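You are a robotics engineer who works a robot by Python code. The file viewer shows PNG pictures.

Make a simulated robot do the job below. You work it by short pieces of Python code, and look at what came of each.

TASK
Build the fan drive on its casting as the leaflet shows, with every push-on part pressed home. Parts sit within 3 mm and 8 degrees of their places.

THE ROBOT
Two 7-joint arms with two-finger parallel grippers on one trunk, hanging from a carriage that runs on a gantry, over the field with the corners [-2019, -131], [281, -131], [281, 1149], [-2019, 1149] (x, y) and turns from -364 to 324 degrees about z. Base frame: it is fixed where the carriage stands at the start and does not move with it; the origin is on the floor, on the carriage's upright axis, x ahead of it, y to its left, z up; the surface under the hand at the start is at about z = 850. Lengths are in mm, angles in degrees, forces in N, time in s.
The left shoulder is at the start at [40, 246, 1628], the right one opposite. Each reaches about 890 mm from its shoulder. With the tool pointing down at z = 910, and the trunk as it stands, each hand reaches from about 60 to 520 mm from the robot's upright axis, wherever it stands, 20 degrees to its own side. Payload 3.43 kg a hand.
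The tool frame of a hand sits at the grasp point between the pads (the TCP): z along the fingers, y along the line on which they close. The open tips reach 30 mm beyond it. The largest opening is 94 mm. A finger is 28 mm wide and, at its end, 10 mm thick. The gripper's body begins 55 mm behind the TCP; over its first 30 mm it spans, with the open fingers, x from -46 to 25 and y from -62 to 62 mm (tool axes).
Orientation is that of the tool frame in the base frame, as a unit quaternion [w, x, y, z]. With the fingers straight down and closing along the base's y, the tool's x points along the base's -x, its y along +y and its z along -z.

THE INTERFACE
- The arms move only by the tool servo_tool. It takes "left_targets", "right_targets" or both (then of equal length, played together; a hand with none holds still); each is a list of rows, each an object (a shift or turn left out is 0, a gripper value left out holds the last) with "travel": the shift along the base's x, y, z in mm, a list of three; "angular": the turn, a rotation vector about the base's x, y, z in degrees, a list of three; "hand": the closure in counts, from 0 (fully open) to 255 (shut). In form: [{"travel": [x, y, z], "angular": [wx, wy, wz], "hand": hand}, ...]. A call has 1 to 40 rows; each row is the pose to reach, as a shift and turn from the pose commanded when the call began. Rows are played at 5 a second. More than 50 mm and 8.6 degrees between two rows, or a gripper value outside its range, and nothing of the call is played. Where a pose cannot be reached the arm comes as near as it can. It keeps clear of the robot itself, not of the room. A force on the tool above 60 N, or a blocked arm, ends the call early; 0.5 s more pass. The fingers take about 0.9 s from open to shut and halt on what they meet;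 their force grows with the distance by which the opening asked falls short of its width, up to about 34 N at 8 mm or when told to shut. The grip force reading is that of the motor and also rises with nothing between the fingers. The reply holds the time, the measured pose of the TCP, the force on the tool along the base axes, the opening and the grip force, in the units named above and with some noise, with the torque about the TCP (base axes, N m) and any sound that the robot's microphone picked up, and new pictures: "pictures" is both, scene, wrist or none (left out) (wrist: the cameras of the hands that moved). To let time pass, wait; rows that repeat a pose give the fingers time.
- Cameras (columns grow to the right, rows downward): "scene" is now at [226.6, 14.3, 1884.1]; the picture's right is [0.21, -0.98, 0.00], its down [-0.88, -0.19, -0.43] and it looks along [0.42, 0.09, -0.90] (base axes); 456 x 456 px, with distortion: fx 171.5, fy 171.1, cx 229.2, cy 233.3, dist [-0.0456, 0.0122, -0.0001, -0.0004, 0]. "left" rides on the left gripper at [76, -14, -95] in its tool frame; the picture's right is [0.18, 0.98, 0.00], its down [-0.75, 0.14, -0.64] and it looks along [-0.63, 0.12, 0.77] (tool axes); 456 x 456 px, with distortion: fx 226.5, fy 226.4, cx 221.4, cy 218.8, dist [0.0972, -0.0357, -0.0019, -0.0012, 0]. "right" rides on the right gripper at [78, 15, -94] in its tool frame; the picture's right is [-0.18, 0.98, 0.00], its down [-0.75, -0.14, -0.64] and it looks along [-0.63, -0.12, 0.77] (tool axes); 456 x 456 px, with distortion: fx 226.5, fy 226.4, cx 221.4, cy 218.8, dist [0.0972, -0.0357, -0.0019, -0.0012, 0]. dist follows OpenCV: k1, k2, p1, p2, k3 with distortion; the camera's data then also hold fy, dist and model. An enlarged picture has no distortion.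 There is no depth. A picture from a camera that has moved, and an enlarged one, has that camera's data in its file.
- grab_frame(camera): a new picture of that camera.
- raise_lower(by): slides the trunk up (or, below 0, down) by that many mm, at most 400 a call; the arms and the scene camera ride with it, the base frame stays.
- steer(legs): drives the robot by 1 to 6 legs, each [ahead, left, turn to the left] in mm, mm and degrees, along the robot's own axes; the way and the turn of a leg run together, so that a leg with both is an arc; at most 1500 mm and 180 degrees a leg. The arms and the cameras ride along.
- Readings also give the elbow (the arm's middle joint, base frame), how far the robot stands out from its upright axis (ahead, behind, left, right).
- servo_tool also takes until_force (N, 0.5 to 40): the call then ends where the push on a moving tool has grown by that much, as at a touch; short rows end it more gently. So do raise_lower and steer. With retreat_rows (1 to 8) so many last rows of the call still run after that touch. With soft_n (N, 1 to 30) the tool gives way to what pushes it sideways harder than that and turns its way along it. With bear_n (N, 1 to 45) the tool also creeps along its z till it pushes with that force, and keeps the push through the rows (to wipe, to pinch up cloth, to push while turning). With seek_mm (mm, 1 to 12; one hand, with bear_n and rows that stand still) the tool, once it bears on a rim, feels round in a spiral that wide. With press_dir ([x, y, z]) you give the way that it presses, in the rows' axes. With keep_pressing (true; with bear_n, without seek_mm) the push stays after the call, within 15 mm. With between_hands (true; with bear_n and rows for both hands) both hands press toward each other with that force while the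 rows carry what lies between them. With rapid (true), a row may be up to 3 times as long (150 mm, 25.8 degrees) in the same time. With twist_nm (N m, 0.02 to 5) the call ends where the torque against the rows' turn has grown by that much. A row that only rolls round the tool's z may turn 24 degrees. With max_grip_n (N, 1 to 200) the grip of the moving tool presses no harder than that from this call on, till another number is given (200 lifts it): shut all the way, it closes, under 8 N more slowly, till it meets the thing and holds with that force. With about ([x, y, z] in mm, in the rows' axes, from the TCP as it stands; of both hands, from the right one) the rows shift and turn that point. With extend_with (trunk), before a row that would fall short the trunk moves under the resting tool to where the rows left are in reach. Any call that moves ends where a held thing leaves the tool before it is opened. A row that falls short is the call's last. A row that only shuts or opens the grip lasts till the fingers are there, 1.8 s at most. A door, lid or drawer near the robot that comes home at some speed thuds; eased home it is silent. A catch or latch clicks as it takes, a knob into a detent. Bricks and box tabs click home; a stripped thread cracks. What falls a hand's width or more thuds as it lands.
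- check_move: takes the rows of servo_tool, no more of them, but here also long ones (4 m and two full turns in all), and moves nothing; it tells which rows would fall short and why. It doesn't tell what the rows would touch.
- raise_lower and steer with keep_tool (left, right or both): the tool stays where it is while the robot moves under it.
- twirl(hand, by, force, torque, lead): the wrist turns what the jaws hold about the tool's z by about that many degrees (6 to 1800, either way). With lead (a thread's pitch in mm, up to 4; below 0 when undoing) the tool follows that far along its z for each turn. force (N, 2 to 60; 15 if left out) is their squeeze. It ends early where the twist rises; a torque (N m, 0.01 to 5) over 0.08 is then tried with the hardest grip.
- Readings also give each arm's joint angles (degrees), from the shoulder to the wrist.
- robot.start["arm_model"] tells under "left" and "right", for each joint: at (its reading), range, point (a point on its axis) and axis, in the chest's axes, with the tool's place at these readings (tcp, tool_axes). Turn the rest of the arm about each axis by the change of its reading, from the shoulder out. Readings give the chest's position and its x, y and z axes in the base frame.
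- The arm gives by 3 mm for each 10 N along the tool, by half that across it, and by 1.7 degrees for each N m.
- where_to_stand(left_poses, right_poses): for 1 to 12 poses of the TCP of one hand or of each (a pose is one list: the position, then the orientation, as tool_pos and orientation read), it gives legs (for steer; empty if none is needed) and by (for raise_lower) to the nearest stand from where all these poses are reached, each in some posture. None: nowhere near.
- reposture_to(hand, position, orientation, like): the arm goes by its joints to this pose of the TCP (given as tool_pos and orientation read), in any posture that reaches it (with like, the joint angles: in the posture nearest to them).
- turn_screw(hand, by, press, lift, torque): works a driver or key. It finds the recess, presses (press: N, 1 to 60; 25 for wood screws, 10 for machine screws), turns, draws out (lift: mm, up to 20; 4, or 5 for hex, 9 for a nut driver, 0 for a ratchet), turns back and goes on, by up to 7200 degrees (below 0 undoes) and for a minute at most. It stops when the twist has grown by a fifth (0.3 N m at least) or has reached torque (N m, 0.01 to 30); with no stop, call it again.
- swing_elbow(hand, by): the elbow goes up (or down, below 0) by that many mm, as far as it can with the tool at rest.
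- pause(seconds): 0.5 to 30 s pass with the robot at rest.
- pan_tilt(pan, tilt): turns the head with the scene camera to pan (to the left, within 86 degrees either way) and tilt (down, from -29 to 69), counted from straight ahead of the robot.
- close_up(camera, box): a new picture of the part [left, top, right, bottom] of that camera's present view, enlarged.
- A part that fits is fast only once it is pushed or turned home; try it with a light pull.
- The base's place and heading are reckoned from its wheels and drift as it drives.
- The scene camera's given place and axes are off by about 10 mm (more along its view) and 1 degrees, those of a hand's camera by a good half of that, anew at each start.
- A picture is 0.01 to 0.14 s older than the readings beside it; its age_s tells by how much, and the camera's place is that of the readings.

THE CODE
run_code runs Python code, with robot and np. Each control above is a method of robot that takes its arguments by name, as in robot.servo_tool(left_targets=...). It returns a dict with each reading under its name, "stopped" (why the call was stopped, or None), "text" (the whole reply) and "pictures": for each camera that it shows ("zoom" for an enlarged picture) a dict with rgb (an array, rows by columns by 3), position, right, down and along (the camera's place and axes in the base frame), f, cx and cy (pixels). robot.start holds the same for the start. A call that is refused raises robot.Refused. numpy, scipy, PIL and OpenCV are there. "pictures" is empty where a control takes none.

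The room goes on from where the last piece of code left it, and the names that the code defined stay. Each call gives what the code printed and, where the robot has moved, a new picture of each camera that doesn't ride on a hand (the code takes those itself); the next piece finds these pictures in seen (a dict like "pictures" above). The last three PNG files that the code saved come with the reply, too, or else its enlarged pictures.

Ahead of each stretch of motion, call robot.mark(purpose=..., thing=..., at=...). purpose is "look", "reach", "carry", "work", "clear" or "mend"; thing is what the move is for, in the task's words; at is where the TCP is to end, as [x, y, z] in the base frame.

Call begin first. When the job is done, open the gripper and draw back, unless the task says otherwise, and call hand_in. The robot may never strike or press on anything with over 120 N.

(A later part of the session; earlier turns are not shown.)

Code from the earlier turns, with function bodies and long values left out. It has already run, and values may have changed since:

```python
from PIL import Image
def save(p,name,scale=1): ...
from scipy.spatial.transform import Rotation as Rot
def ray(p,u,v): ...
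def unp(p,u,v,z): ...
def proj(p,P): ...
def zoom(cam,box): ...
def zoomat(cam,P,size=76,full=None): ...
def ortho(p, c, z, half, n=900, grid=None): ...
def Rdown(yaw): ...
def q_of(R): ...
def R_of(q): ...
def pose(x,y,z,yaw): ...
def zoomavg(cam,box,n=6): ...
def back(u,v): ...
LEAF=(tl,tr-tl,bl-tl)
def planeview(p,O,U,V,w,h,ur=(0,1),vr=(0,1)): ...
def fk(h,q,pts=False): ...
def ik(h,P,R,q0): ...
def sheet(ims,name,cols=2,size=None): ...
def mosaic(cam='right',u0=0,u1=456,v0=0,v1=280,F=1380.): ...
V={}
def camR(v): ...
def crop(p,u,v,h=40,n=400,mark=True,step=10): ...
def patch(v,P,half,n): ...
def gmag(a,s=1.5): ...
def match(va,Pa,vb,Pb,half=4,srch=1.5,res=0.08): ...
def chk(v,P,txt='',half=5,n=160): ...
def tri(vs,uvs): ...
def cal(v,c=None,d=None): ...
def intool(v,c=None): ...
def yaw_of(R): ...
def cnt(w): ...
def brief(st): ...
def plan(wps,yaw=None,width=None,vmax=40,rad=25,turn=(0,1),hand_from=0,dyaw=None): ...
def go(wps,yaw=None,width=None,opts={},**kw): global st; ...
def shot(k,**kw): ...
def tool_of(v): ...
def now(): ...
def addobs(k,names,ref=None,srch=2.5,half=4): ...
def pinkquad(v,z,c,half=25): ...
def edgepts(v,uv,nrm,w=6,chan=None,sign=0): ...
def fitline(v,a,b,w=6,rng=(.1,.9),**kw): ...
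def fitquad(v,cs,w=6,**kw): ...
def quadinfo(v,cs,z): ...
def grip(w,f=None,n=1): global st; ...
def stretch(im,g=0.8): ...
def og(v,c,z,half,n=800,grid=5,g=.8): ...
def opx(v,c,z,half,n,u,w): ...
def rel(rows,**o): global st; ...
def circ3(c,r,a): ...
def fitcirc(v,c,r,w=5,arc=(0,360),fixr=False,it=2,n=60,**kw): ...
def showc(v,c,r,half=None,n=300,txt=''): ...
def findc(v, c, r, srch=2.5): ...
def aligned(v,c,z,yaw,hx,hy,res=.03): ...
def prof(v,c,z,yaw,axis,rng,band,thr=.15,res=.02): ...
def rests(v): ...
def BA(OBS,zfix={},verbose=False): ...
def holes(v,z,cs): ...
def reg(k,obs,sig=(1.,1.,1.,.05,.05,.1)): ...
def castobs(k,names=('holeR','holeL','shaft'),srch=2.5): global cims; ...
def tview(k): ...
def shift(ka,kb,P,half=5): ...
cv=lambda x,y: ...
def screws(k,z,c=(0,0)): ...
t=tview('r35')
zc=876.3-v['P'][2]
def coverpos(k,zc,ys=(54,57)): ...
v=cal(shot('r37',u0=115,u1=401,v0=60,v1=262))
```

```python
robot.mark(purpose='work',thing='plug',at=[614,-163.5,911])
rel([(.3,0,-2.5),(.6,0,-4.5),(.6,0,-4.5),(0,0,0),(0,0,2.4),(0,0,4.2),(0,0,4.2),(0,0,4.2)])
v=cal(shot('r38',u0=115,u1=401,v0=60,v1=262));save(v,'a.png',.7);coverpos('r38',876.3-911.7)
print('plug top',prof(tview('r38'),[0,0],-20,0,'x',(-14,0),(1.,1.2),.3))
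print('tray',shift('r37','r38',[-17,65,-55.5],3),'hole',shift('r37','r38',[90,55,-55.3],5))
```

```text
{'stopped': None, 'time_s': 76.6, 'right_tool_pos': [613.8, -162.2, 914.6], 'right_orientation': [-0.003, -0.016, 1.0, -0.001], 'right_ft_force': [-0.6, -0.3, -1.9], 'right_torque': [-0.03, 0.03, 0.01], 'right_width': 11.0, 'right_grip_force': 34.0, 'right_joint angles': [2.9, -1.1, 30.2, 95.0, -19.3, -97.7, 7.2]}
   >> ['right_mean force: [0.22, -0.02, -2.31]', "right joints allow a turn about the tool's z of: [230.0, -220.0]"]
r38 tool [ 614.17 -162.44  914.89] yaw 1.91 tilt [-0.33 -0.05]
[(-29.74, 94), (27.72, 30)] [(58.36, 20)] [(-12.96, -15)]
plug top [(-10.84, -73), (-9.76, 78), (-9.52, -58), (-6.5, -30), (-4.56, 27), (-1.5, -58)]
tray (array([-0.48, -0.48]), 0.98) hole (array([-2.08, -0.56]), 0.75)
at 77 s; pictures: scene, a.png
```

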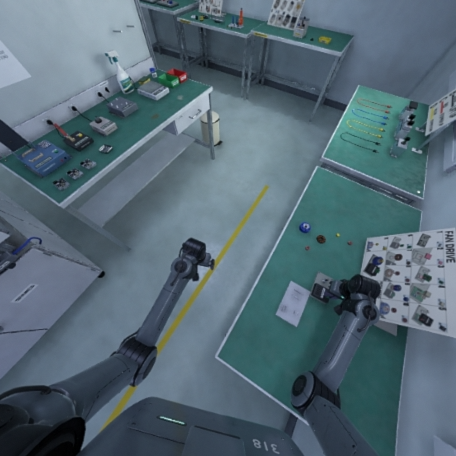

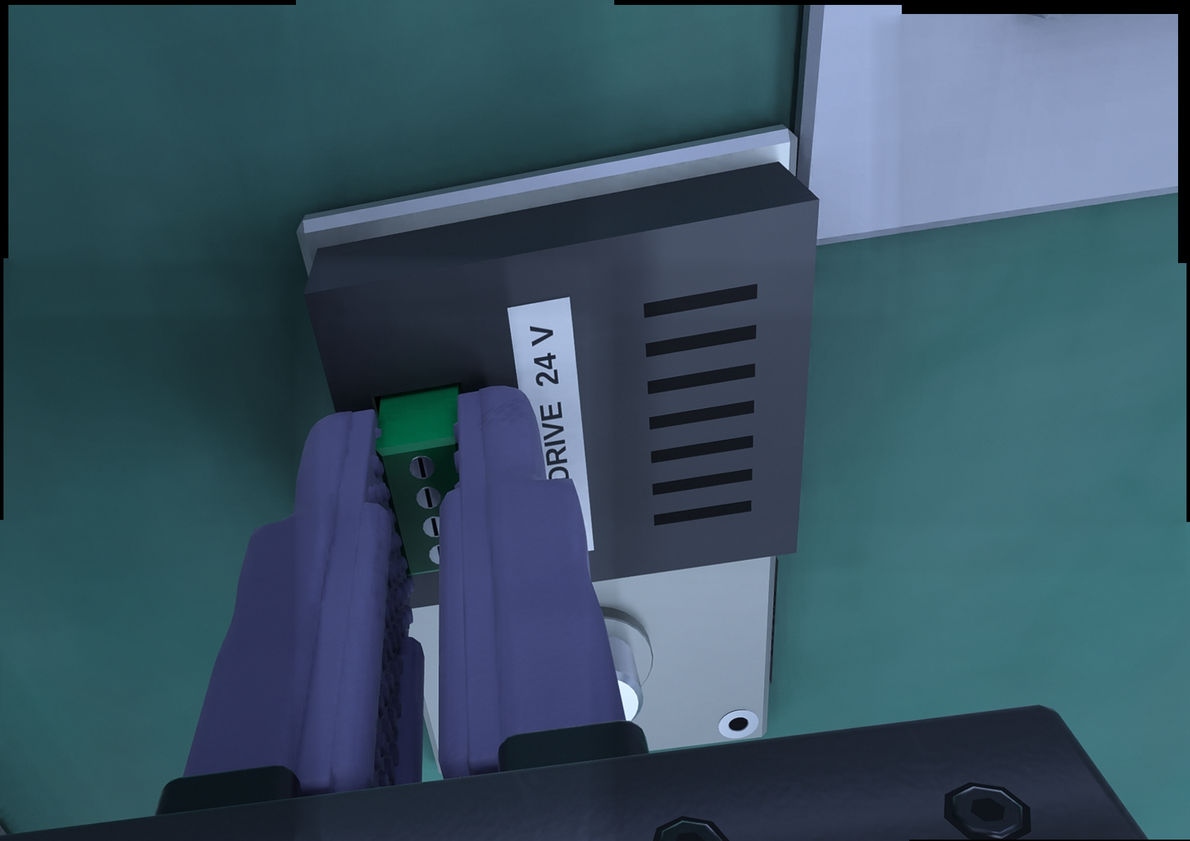

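```python
rel([(0,0,-3),(0.2,0,-6),(0,0,-4.4),(0,0,-4.4,None,30)])
v=cal(shot('r39',u0=115,u1=401,v0=60,v1=262));coverpos('r39',876.3-911.7);print('plug top',prof(tview('r39'),[0,0],-20,0,'x',(-14,0),(1.,1.2),.3))
robot.mark(purpose='clear',thing='plug',at=[614,-163,950])
rel([(0,0,8,None,45),(0,0,25,None,64),(0,0,39,None,64)])
shot('r40')
robot.mark(purpose='reach',thing='stator',at=[880,-54,886])
st=robot.steer(legs=[[174,-63.5,0]]);brief(st);print(st['robot x, y, heading'])
v=cal(shot('r41'));save(v,'a.png',.5);save(V['r40'],'c.png',.5)
sheet([og(cal(V['r1']),[880,-54],860,32,700,2,.6),og(v,[880,-54],860,32,700,2,.6)],'b.png')
```

```text
{'stopped': None, 'time_s': 77.9, 'right_tool_pos': [614.4, -162.3, 911.5], 'right_orientation': [-0.001, -0.017, 1.0, 0.001], 'right_ft_force': [0.3, -0.4, -0.8], 'right_torque': [0.02, 0.01, -0.03], 'right_width': 29.7, 'right_grip_force': 0.1, 'right_joint angles': [2.9, -1.1, 30.2, 94.6, -19.3, -97.2, 7.1]}
   >> ["right joints allow a turn about the tool's z of: [230.0, -220.0]"]
r39 tool [ 614.91 -162.66  911.67] yaw 2.00 tilt [-0.1   0.15]
[(-29.84, 87), (28.52, 49)] [(59.0, 21)] [(-13.2, -25)]
plug top [(-10.86, -54), (-9.66, 149), (-9.5, -88), (-6.52, -65), (-4.66, 162), (-4.44, -53), (-1.5, -99)]
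{'stopped': None, 'time_s': 78.8, 'right_tool_pos': [614.9, -161.6, 939.9], 'right_orientation': [-0.001, -0.017, 1.0, 0.001], 'right_ft_force': [0.0, 0.7, -0.7], 'right_torque': [-0.03, 0.01, -0.02], 'right_width': 63.9, 'right_grip_force': 0.1, 'right_joint angles': [3.8, -2.3, 31.3, 99.0, -19.4, -101.9, 6.0]}
   >> ["right hand out of reach, approached as far as the arm can: row 3 (row 3: the arm would meet the robot's body; short by 10.0 mm and 0.0 degrees)", "right joints allow a turn about the tool's z of: [230.0, 0.0]"]
r40 tool [ 614.36 -162.    940.32] yaw 2.00 tilt [-0.08  0.08]
{'stopped': "stopped in leg 1: the robot was blocked (the scanner: something stands in the base's way); the commanded pose is now the measured one", 'time_s': 81.0, 'right_tool_pos': [621.7, -162.0, 941.0], 'right_orientation': [-0.001, -0.017, 1.0, 0.001], 'right_ft_force': [-0.1, 0.5, -0.8], 'right_torque': [0.01, -0.01, 0.02], 'right_width': 63.9, 'right_grip_force': 0.1, 'right_joint angles': [3.8, -2.3, 31.2, 98.9, -19.4, -101.9, 6.0]}
   >> ['stops so far: 1', "stopped in leg 1: the robot was blocked (the scanner: something stands in the base's way); the commanded pose is now the measured one"]
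[99.0, 88.6, 20.2]
r41 tool [ 621.87 -161.57  940.69] yaw 1.98 tilt [-0.13  0.12]
Traceback (most recent call last):
  File "code58", line 9, in <module>
    sheet([og(cal(V['r1']),[880,-54],860,32,700,2,.6),og(v,[880,-54],860,32,700,2,.6)],'b.png')
                                                      ~~^^^^^^^^^^^^^^^^^^^^^^^^^^^^^
  File "code19", line 4, in og
    im=stretch(ortho(v,c,z,half,n),g)
  File "code19", line 2, in stretch
    a=np.asarray(im).astype(float);m=a.sum(-1)>0;lo,hi=np.percentile(a[m],[0.3,99.7]);return Image.fromarray((((a-lo)/(hi-lo)).clip(0,1)**g*255).astype(np.uint8))
                                                       ~~~~~~~~~~~~~^^^^^^^^^^^^^^^^^
IndexError: index -1 is out of bounds for axis 0 with size 0
at 81 s; pictures: scene, a.png, c.png
```

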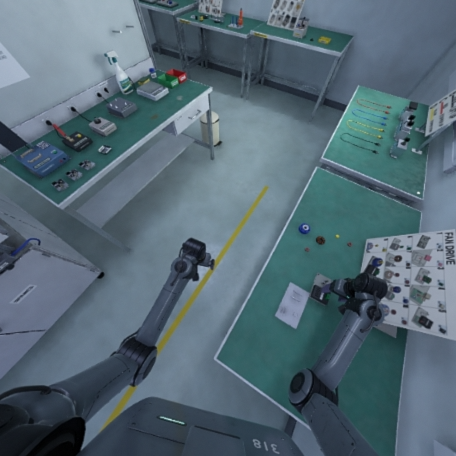

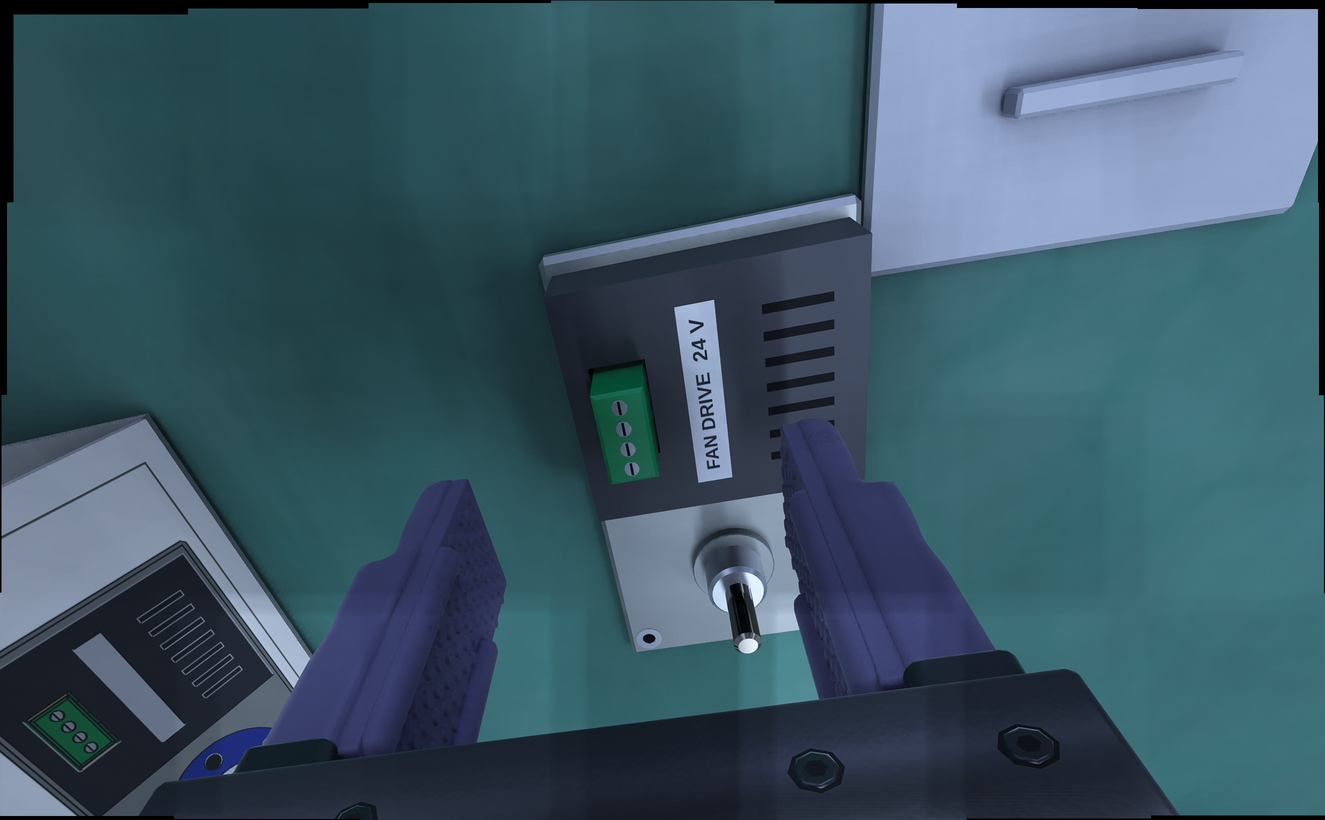

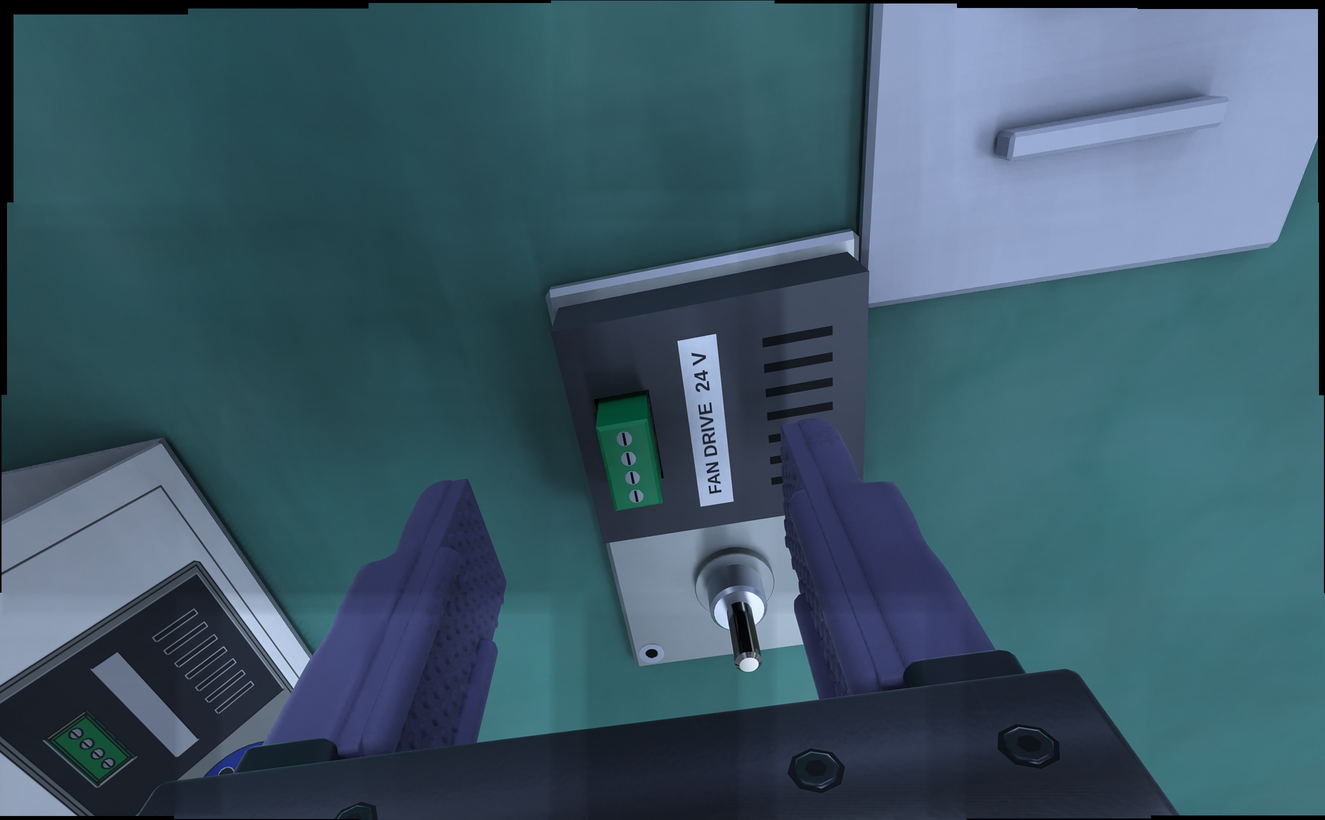

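```python
print(st['text'])
ms=mosaic('scene',350,456,228,345,F=1040.)
planeview(ms,*LEAF,1800,int(1800*.33*305/(.88*427)),(.18,1.06),(.36,.69)).point(lambda v:min(255,int(v*1.5))).save('a.png')
planeview(ms,*LEAF,1500,int(1500*.33*305/(.46*427)),(.18,.64),(.36,.69)).point(lambda v:min(255,int(v*1.6))).save('b.png')
v1=cal(V['r1'])
sheet([og(v1,[880,-54],860,36,600,5,.6),og(v1,[893,42],875,40,600,5,.6),og(v1,[794,-12],857,16,600,2)],'c.png',3)
```

```text
time_s: 81.0
left_tool_pos: [445.3, 394.5, 890.5]
left_orientation: [0.0, -0.173, 0.985, 0.0]
left_ft_force: [0.0, -0.2, 0.0]
left_torque: [0.0, 0.01, -0.01]
left_width: 94.2
left_grip_force: 0.1
left_joint angles: [0.6, -0.2, -10.4, 92.8, -1.7, -93.5, 12.1]
left_elbow: [88.3, 336.7, 1087.1]
right_tool_pos: [621.7, -162.0, 941.0]
right_orientation: [-0.001, -0.017, 1.0, 0.001]
right_ft_force: [-0.1, 0.5, -0.8]
right_torque: [0.01, -0.01, 0.02]
right_width: 63.9
right_grip_force: 0.1
right_joint angles: [3.8, -2.3, 31.2, 98.9, -19.4, -101.9, 6.0]
right_elbow: [268.8, -115.4, 1091.5]
trunk travel left (down, up): [-581.0, 200.0]
robot x, y, heading: [99.0, 88.6, 20.2]
stands out: [476.0, 94.0, 304.0, 466.0]
chest position: [99.7, 87.4, 1427.1]
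chest axes: [[0.9397, 0.3421, 0.0], [-0.3421, 0.9397, 0.0], [0.0, 0.0, 1.0]]
head pan, tilt: [12.2, 64.3]
stops so far: 1
stopped in leg 1: the robot was blocked (the scanner: something stands in the base's way); the commanded pose is now the measured one
at 81 s; pictures: a.png, b.png, c.png
```

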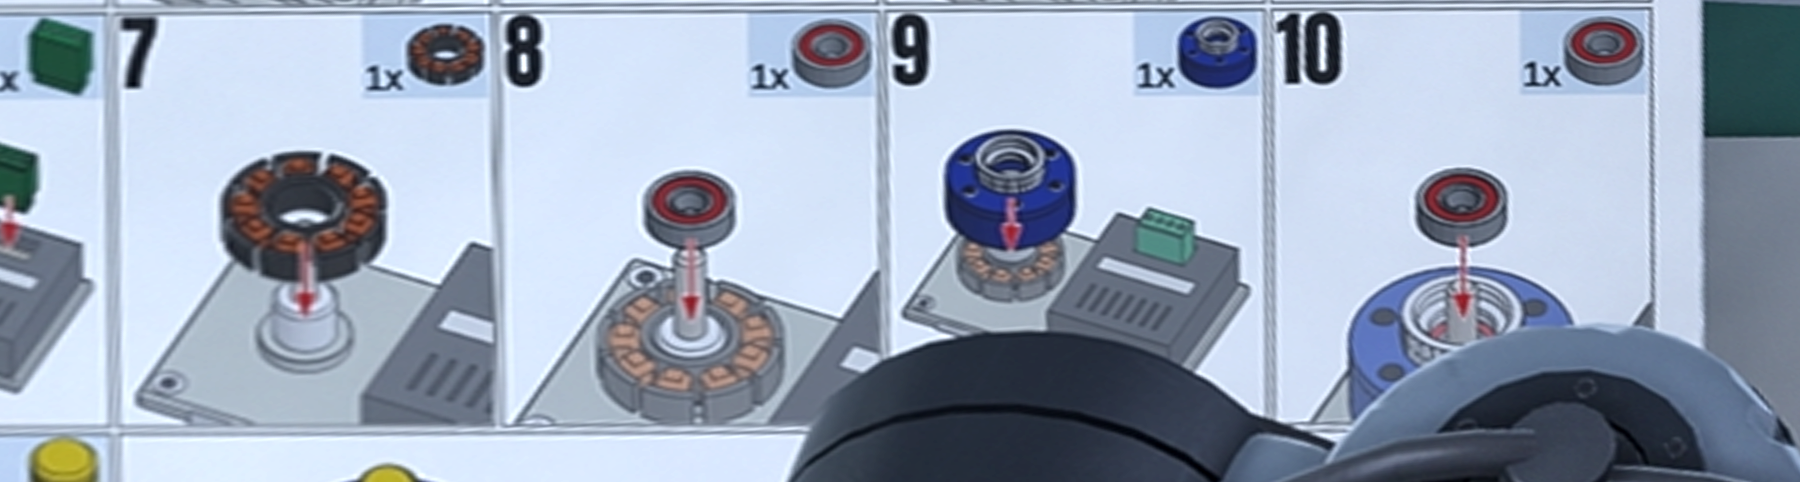

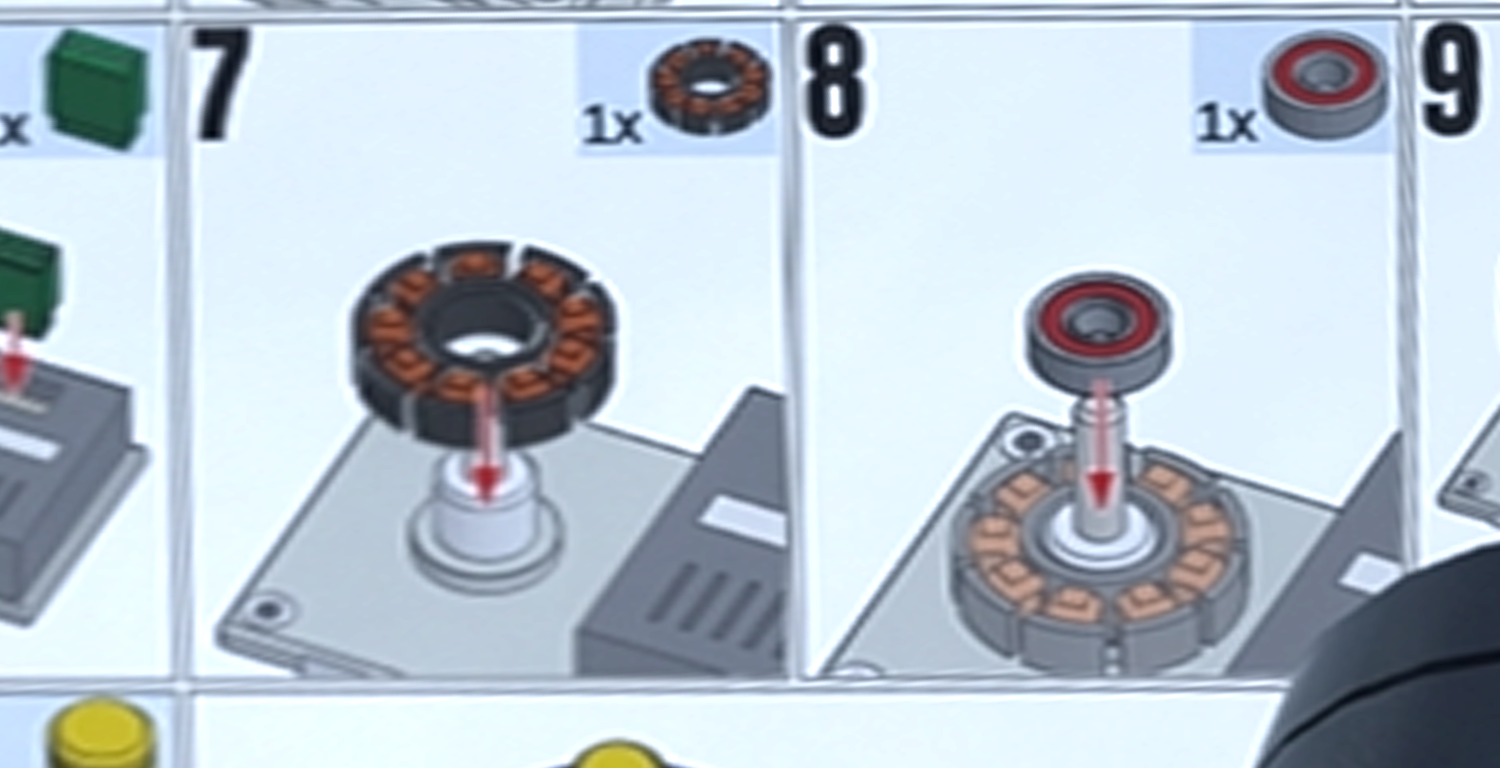

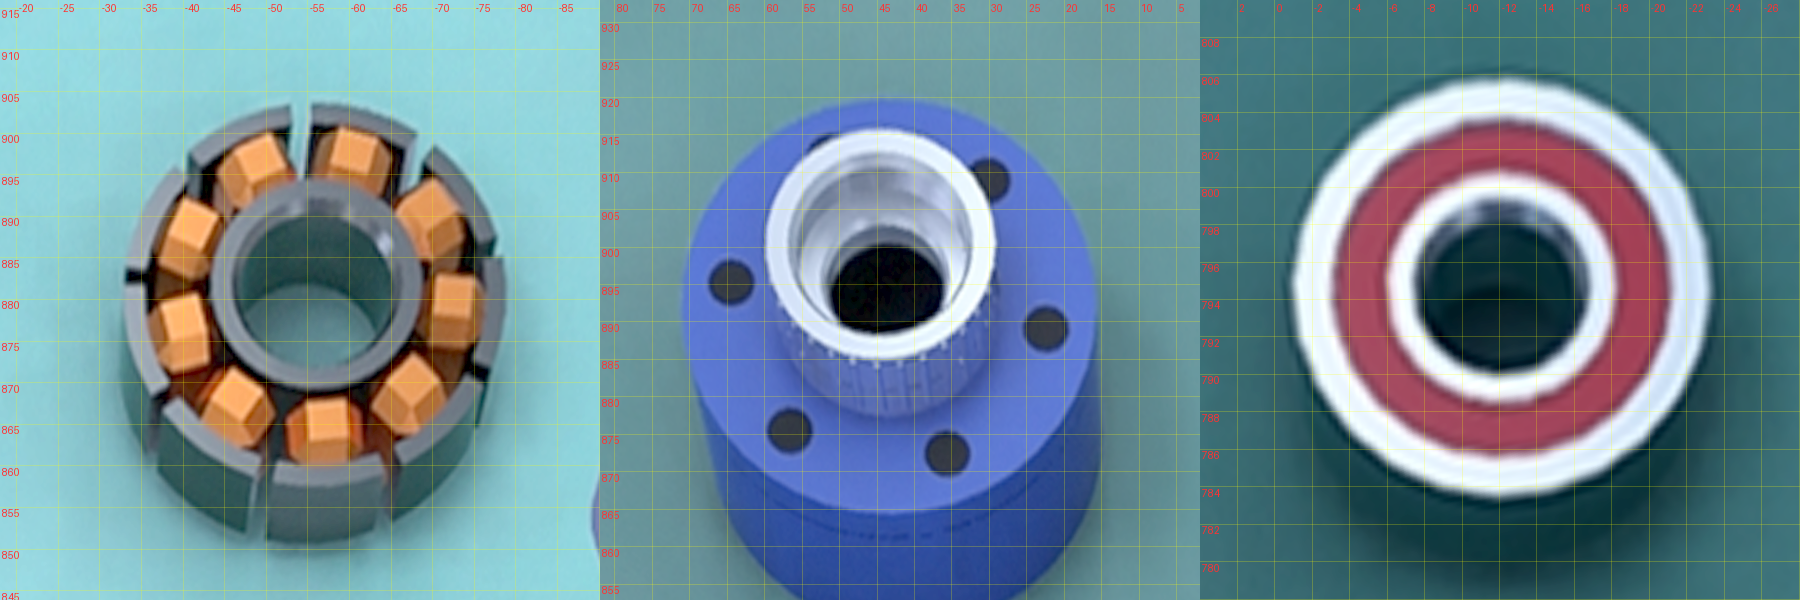

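```python
robot.mark(purpose='reach',thing='stator',at=[881,-56,884])
go([[650,-100,945],[706,-56,962]],3.5,rad=40)
st=robot.steer(legs=[[164,-60.5,0]]);brief(st);print(st['robot x, y, heading'])
v=cal(shot('r42'));save(v,'a.png',.5)
```

```text
{'stopped': None, 'time_s': 82.7, 'right_tool_pos': [704.1, -56.5, 960.5], 'right_orientation': [-0.001, -0.029, 1.0, 0.001], 'right_ft_force': [0.4, -0.9, 0.7], 'right_torque': [0.01, 0.03, -0.01], 'right_width': 63.9, 'right_grip_force': 0.0, 'right_joint angles': [17.4, 1.8, 15.4, 83.4, -15.0, -101.1, 16.2]}
   >> ["right joints allow a turn about the tool's z of: [230.0, -10.0]", 'stops so far: 1']
{'stopped': "stopped in leg 1: the robot was blocked (the scanner: something stands in the base's way); the commanded pose is now the measured one", 'time_s': 84.3, 'right_tool_pos': [704.4, -56.3, 960.6], 'right_orientation': [-0.001, -0.029, 1.0, 0.001], 'right_ft_force': [0.6, -0.3, -0.4], 'right_torque': [0.0, 0.02, -0.02], 'right_width': 63.9, 'right_grip_force': 0.1, 'right_joint angles': [17.4, 1.8, 15.4, 83.4, -15.0, -101.0, 16.2]}
   >> ['stops so far: 2', "stopped in leg 1: the robot was blocked (the scanner: something stands in the base's way); the commanded pose is now the measured one"]
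[99.0, 88.6, 20.2]
r42 tool [705.02 -56.95 960.58] yaw 3.35 tilt [0.01 0.09]
at 84 s; pictures: scene, a.png
```

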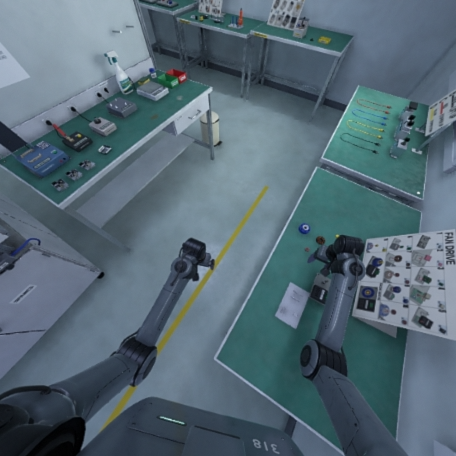

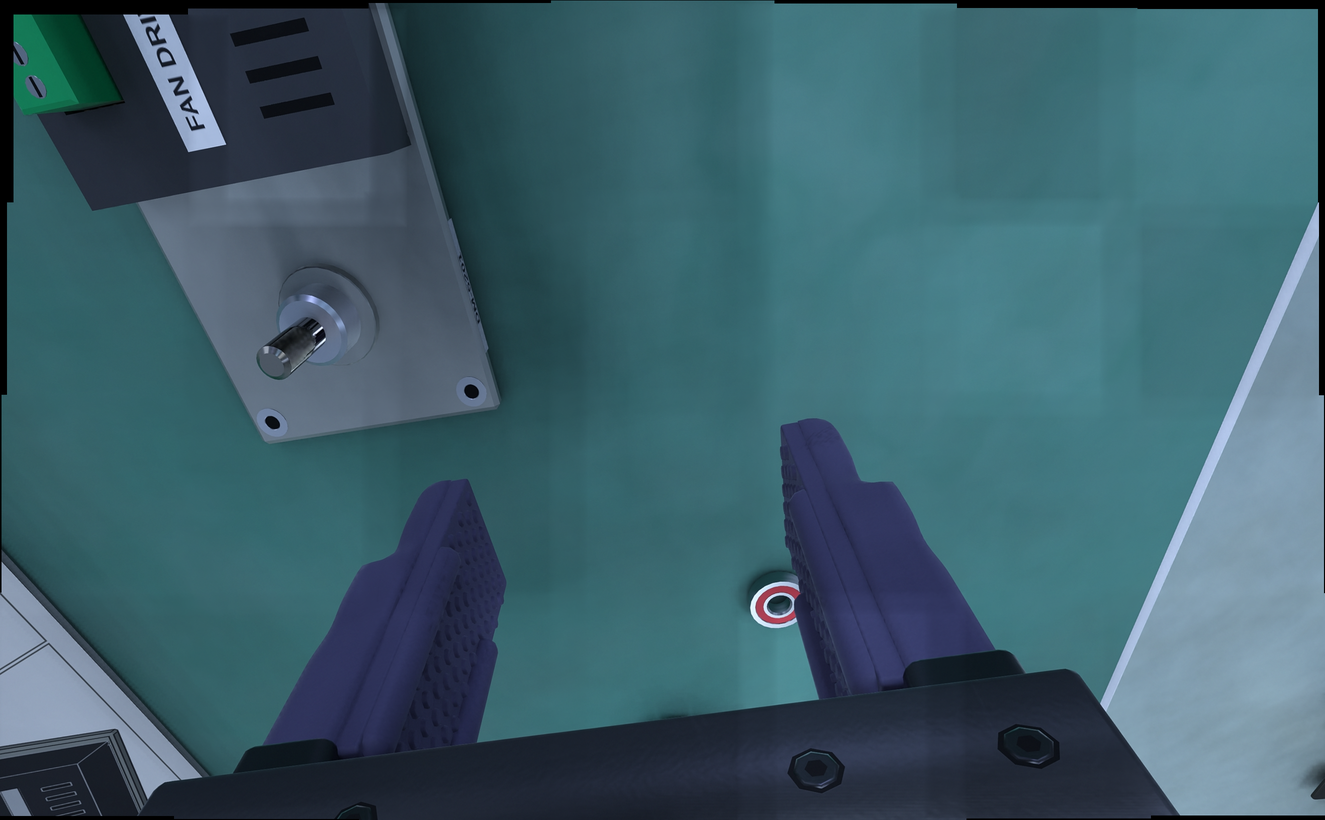

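```python
Bp=[pose(881,-56,884,3),pose(794,-12,883,2),pose(945,-197,883,2),pose(890,43,890,21),pose(950,-125,885,2),pose(676,-139,893,2),pose(676,-139,945,2)]
def stand(h,P):
    r=robot.where_to_stand(**{h+'_poses':P});x,y,a=st['robot x, y, heading'];out=[]
    for l in (r.get('legs') or []):
        d=Rot.from_euler('z',a+l[2]/2,degrees=True).apply([l[0],l[1],0]);x+=d[0];y+=d[1];a+=l[2];out.append((round(x),round(y),round(a)))
    return out,r['text'].replace('\n','; ')
for h in ['right','left']:
    print(h,'all',stand(h,Bp))
    for p in Bp[:5]: print(h,p[:3],stand(h,[p]))
```

```text
right all ([(280, 237, 20), (280, 237, 35)], 'legs: [[221.3, 76.4, 0.0], [0.0, 0.0, 15.0]]; by: -200.0')
right [881, -56, 884] ([(280, 237, 20)], 'legs: [[221.3, 76.4, 0.0]]; by: -100.0')
right [794, -12, 883] ([(280, 237, 20)], 'legs: [[221.3, 76.4, 0.0]]; by: 0.0')
right [945, -197, 883] ([(282, -125, 20), (282, -125, 35)], 'legs: [[97.4, -263.9, 0.0], [0.0, 0.0, 15.0]]; by: -100.0')
right [890, 43, 890] ([(280, 237, 20)], 'legs: [[221.3, 76.4, 0.0]]; by: -100.0')
right [950, -125, 885] ([(280, 237, 20)], 'legs: [[221.3, 76.4, 0.0]]; by: -300.0')
left all ([(282, -125, 20), (282, -125, -40)], 'legs: [[97.4, -263.9, 0.0], [0.0, 0.0, -60.0]]; by: -100.0')
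left [881, -56, 884] ([(282, -125, 20), (282, -125, -10)], 'legs: [[97.4, -263.9, 0.0], [0.0, 0.0, -30.0]]; by: -200.0')
left [794, -12, 883] ([(254, -125, 20), (254, -125, 5)], 'legs: [[71.2, -254.3, 0.0], [0.0, 0.0, -15.0]]; by: -200.0')
left [945, -197, 883] ([(282, -125, 20), (282, -125, -40)], 'legs: [[97.4, -263.9, 0.0], [0.0, 0.0, -60.0]]; by: -200.0')
left [890, 43, 890] ([(282, -125, 20), (282, -125, -10)], 'legs: [[97.4, -263.9, 0.0], [0.0, 0.0, -30.0]]; by: -200.0')
left [950, -125, 885] ([(282, -125, 20), (282, -125, -40)], 'legs: [[97.4, -263.9, 0.0], [0.0, 0.0, -60.0]]; by: -100.0')
at 84 s; pictures: scene
```

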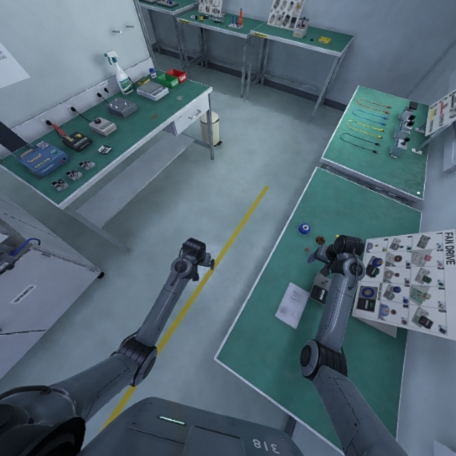

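```python
robot.mark(purpose='reach',thing='stator',at=[881,-56,884])
st=robot.steer(legs=[[48,135,0],[159,-89,19]],keep_tool='right');brief(st);print(st['robot x, y, heading'],st['right_elbow'],st['left_tool_pos'])
v=cal(shot('r43'));save(v,'a.png',.5)
```

```text
{'stopped': None, 'time_s': 88.1, 'right_tool_pos': [705.5, -55.2, 960.9], 'right_orientation': [0.0, -0.032, 0.999, 0.001], 'right_ft_force': [-0.9, 0.7, -0.7], 'right_torque': [-0.01, -0.04, 0.03], 'right_width': 63.9, 'right_grip_force': 0.0, 'right_joint angles': [16.1, 6.2, 33.2, 83.9, -19.0, -101.3, 1.8]}
   >> ['stops so far: 2', 'cut short: leg 2']
[99.4, 230.6, 20.3] [352.6, 4.4, 1110.8] [445.0, 540.5, 890.2]
r43 tool [705.24 -56.14 960.97] yaw 3.65 tilt [0.09 0.12]
at 88 s; pictures: scene, a.png
```

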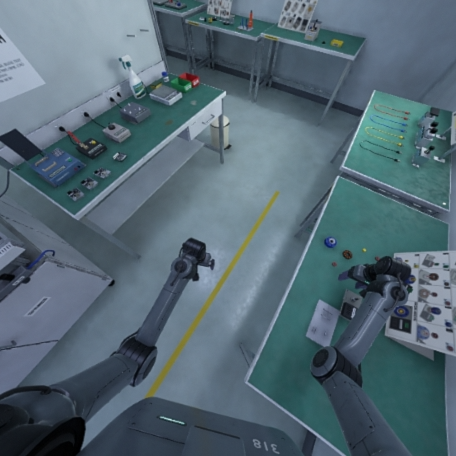

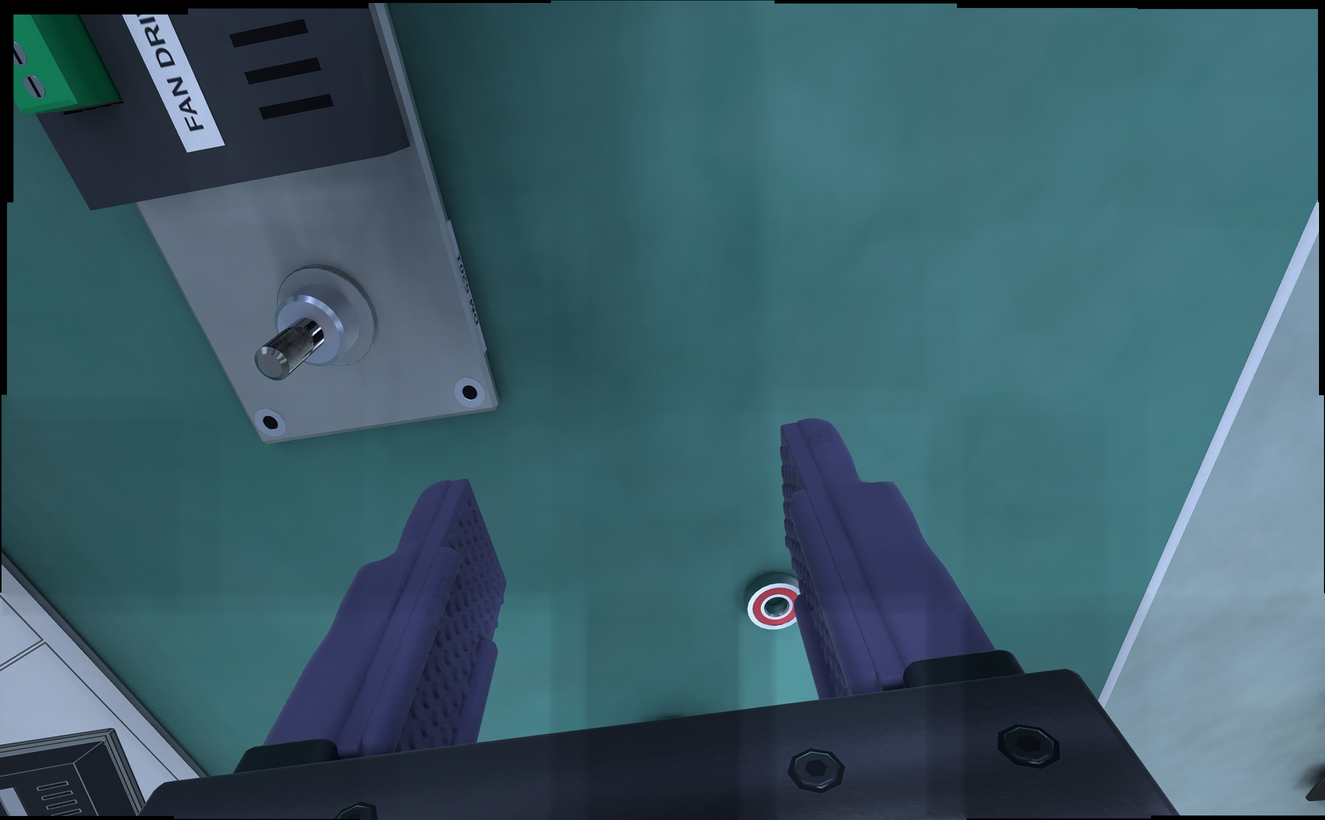

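```python
st=robot.steer(legs=[[160,-81,13]]);brief(st);print(st['robot x, y, heading'],st['right_elbow'],st['left_tool_pos'])
v=cal(shot('r44'));save(v,'a.png',.5)
ms=mosaic('scene',280,456,190,350,F=1040.)
og(ms,[800,-60],856,240,1100,20).save('b.png')
```

```text
{'stopped': None, 'time_s': 89.9, 'right_tool_pos': [933.8, 91.6, 960.5], 'right_orientation': [0.001, -0.148, 0.989, 0.001], 'right_ft_force': [-0.3, -0.9, -0.1], 'right_torque': [-0.02, 0.02, 0.0], 'right_width': 63.9, 'right_grip_force': 0.1, 'right_joint angles': [16.1, 6.2, 33.2, 83.9, -19.0, -101.3, 1.8]}
   >> ['stops so far: 2']
[277.2, 229.4, 33.8] [580.7, 64.7, 1111.5] [542.1, 609.9, 890.1]
r44 tool [933.33  90.59 961.23] yaw 16.94 tilt [0.07 0.09]
at 90 s; pictures: scene, a.png, b.png
```

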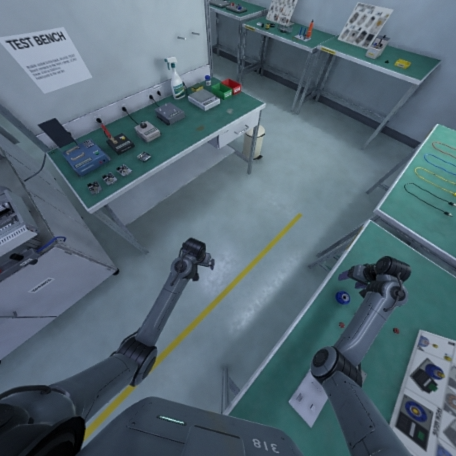

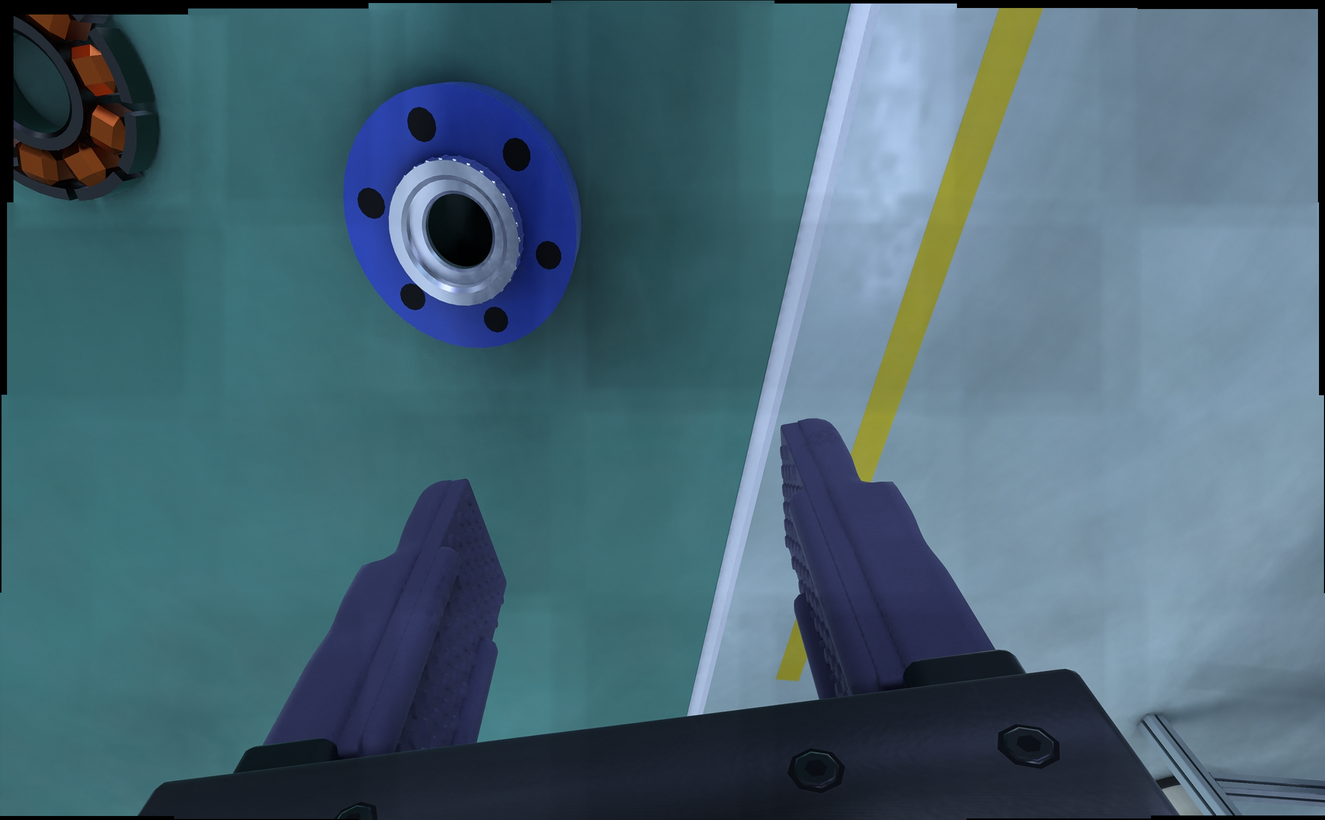

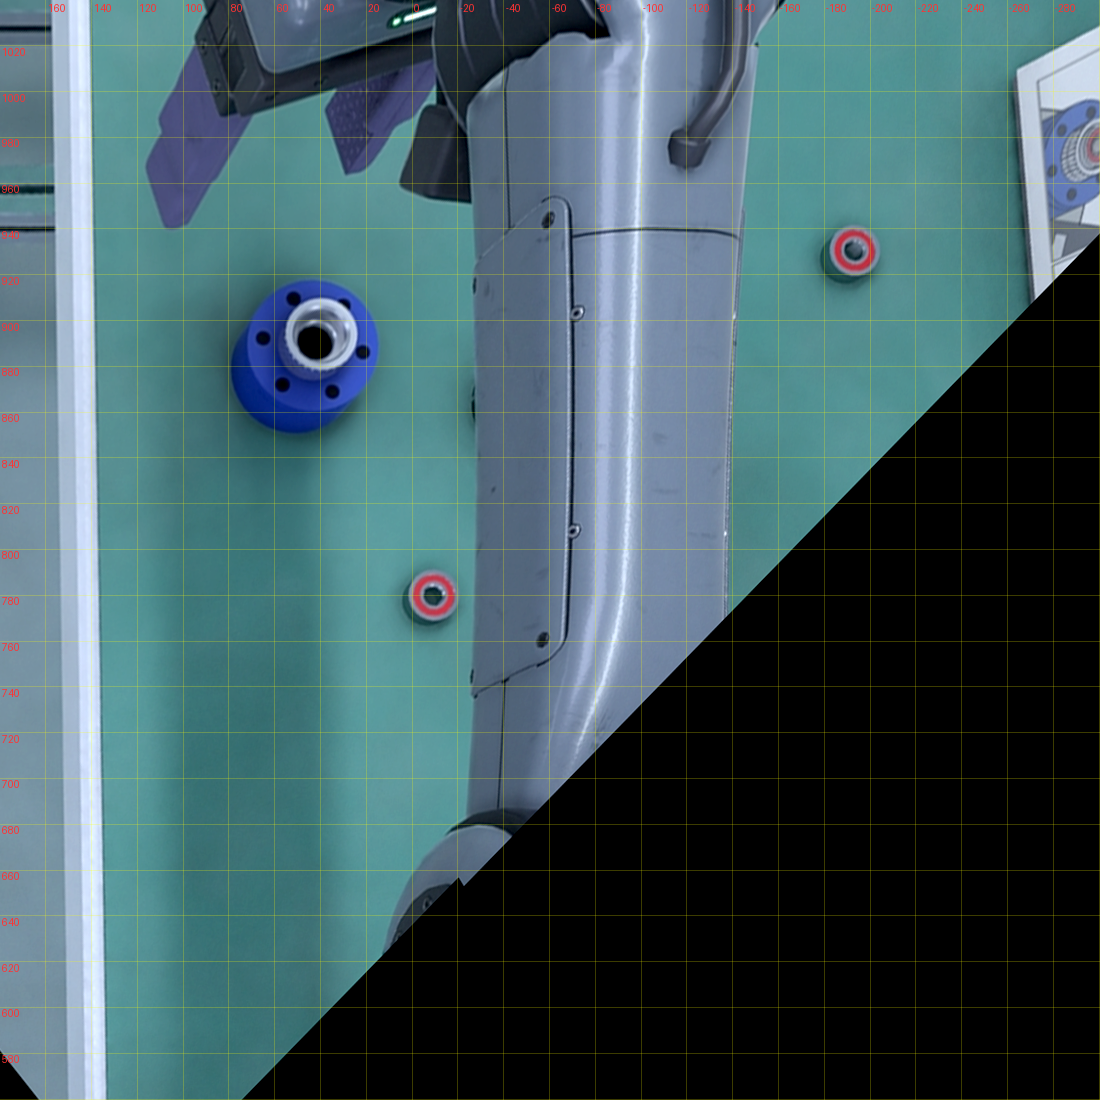

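```python
go([[881.3,-55.8,940],[881.3,-55.8,903]],3.5,rad=25,turn=(0,.8))
v=cal(shot('r45'));save(v,'a.png',.5);og(v,[881,-56],860,30,900,2,.6).save('b.png')
v=cal(V['r42']);sheet([og(v,[676,-139],zz,16,500,2) for zz in [859,872,898]]+[og(cal(V['r44']),[892,43],zz,32,500,4) for zz in [875,880,884]],'c.png',3)
```

```text
{'stopped': None, 'time_s': 92.1, 'right_tool_pos': [880.6, -56.2, 904.2], 'right_orientation': [0.0, -0.031, 1.0, 0.001], 'right_ft_force': [0.3, 0.0, -0.5], 'right_torque': [0.0, -0.03, -0.01], 'right_width': 63.9, 'right_grip_force': 0.1, 'right_joint angles': [7.9, 6.7, 54.1, 83.5, -33.8, -94.4, 9.5]}
   >> ["right joints allow a turn about the tool's z of: [260.0, -220.0]", 'stops so far: 2']
r45 tool [880.63 -55.31 903.34] yaw 3.52 tilt [0.07 0.07]
at 92 s; pictures: scene, a.png, b.png, c.png
```

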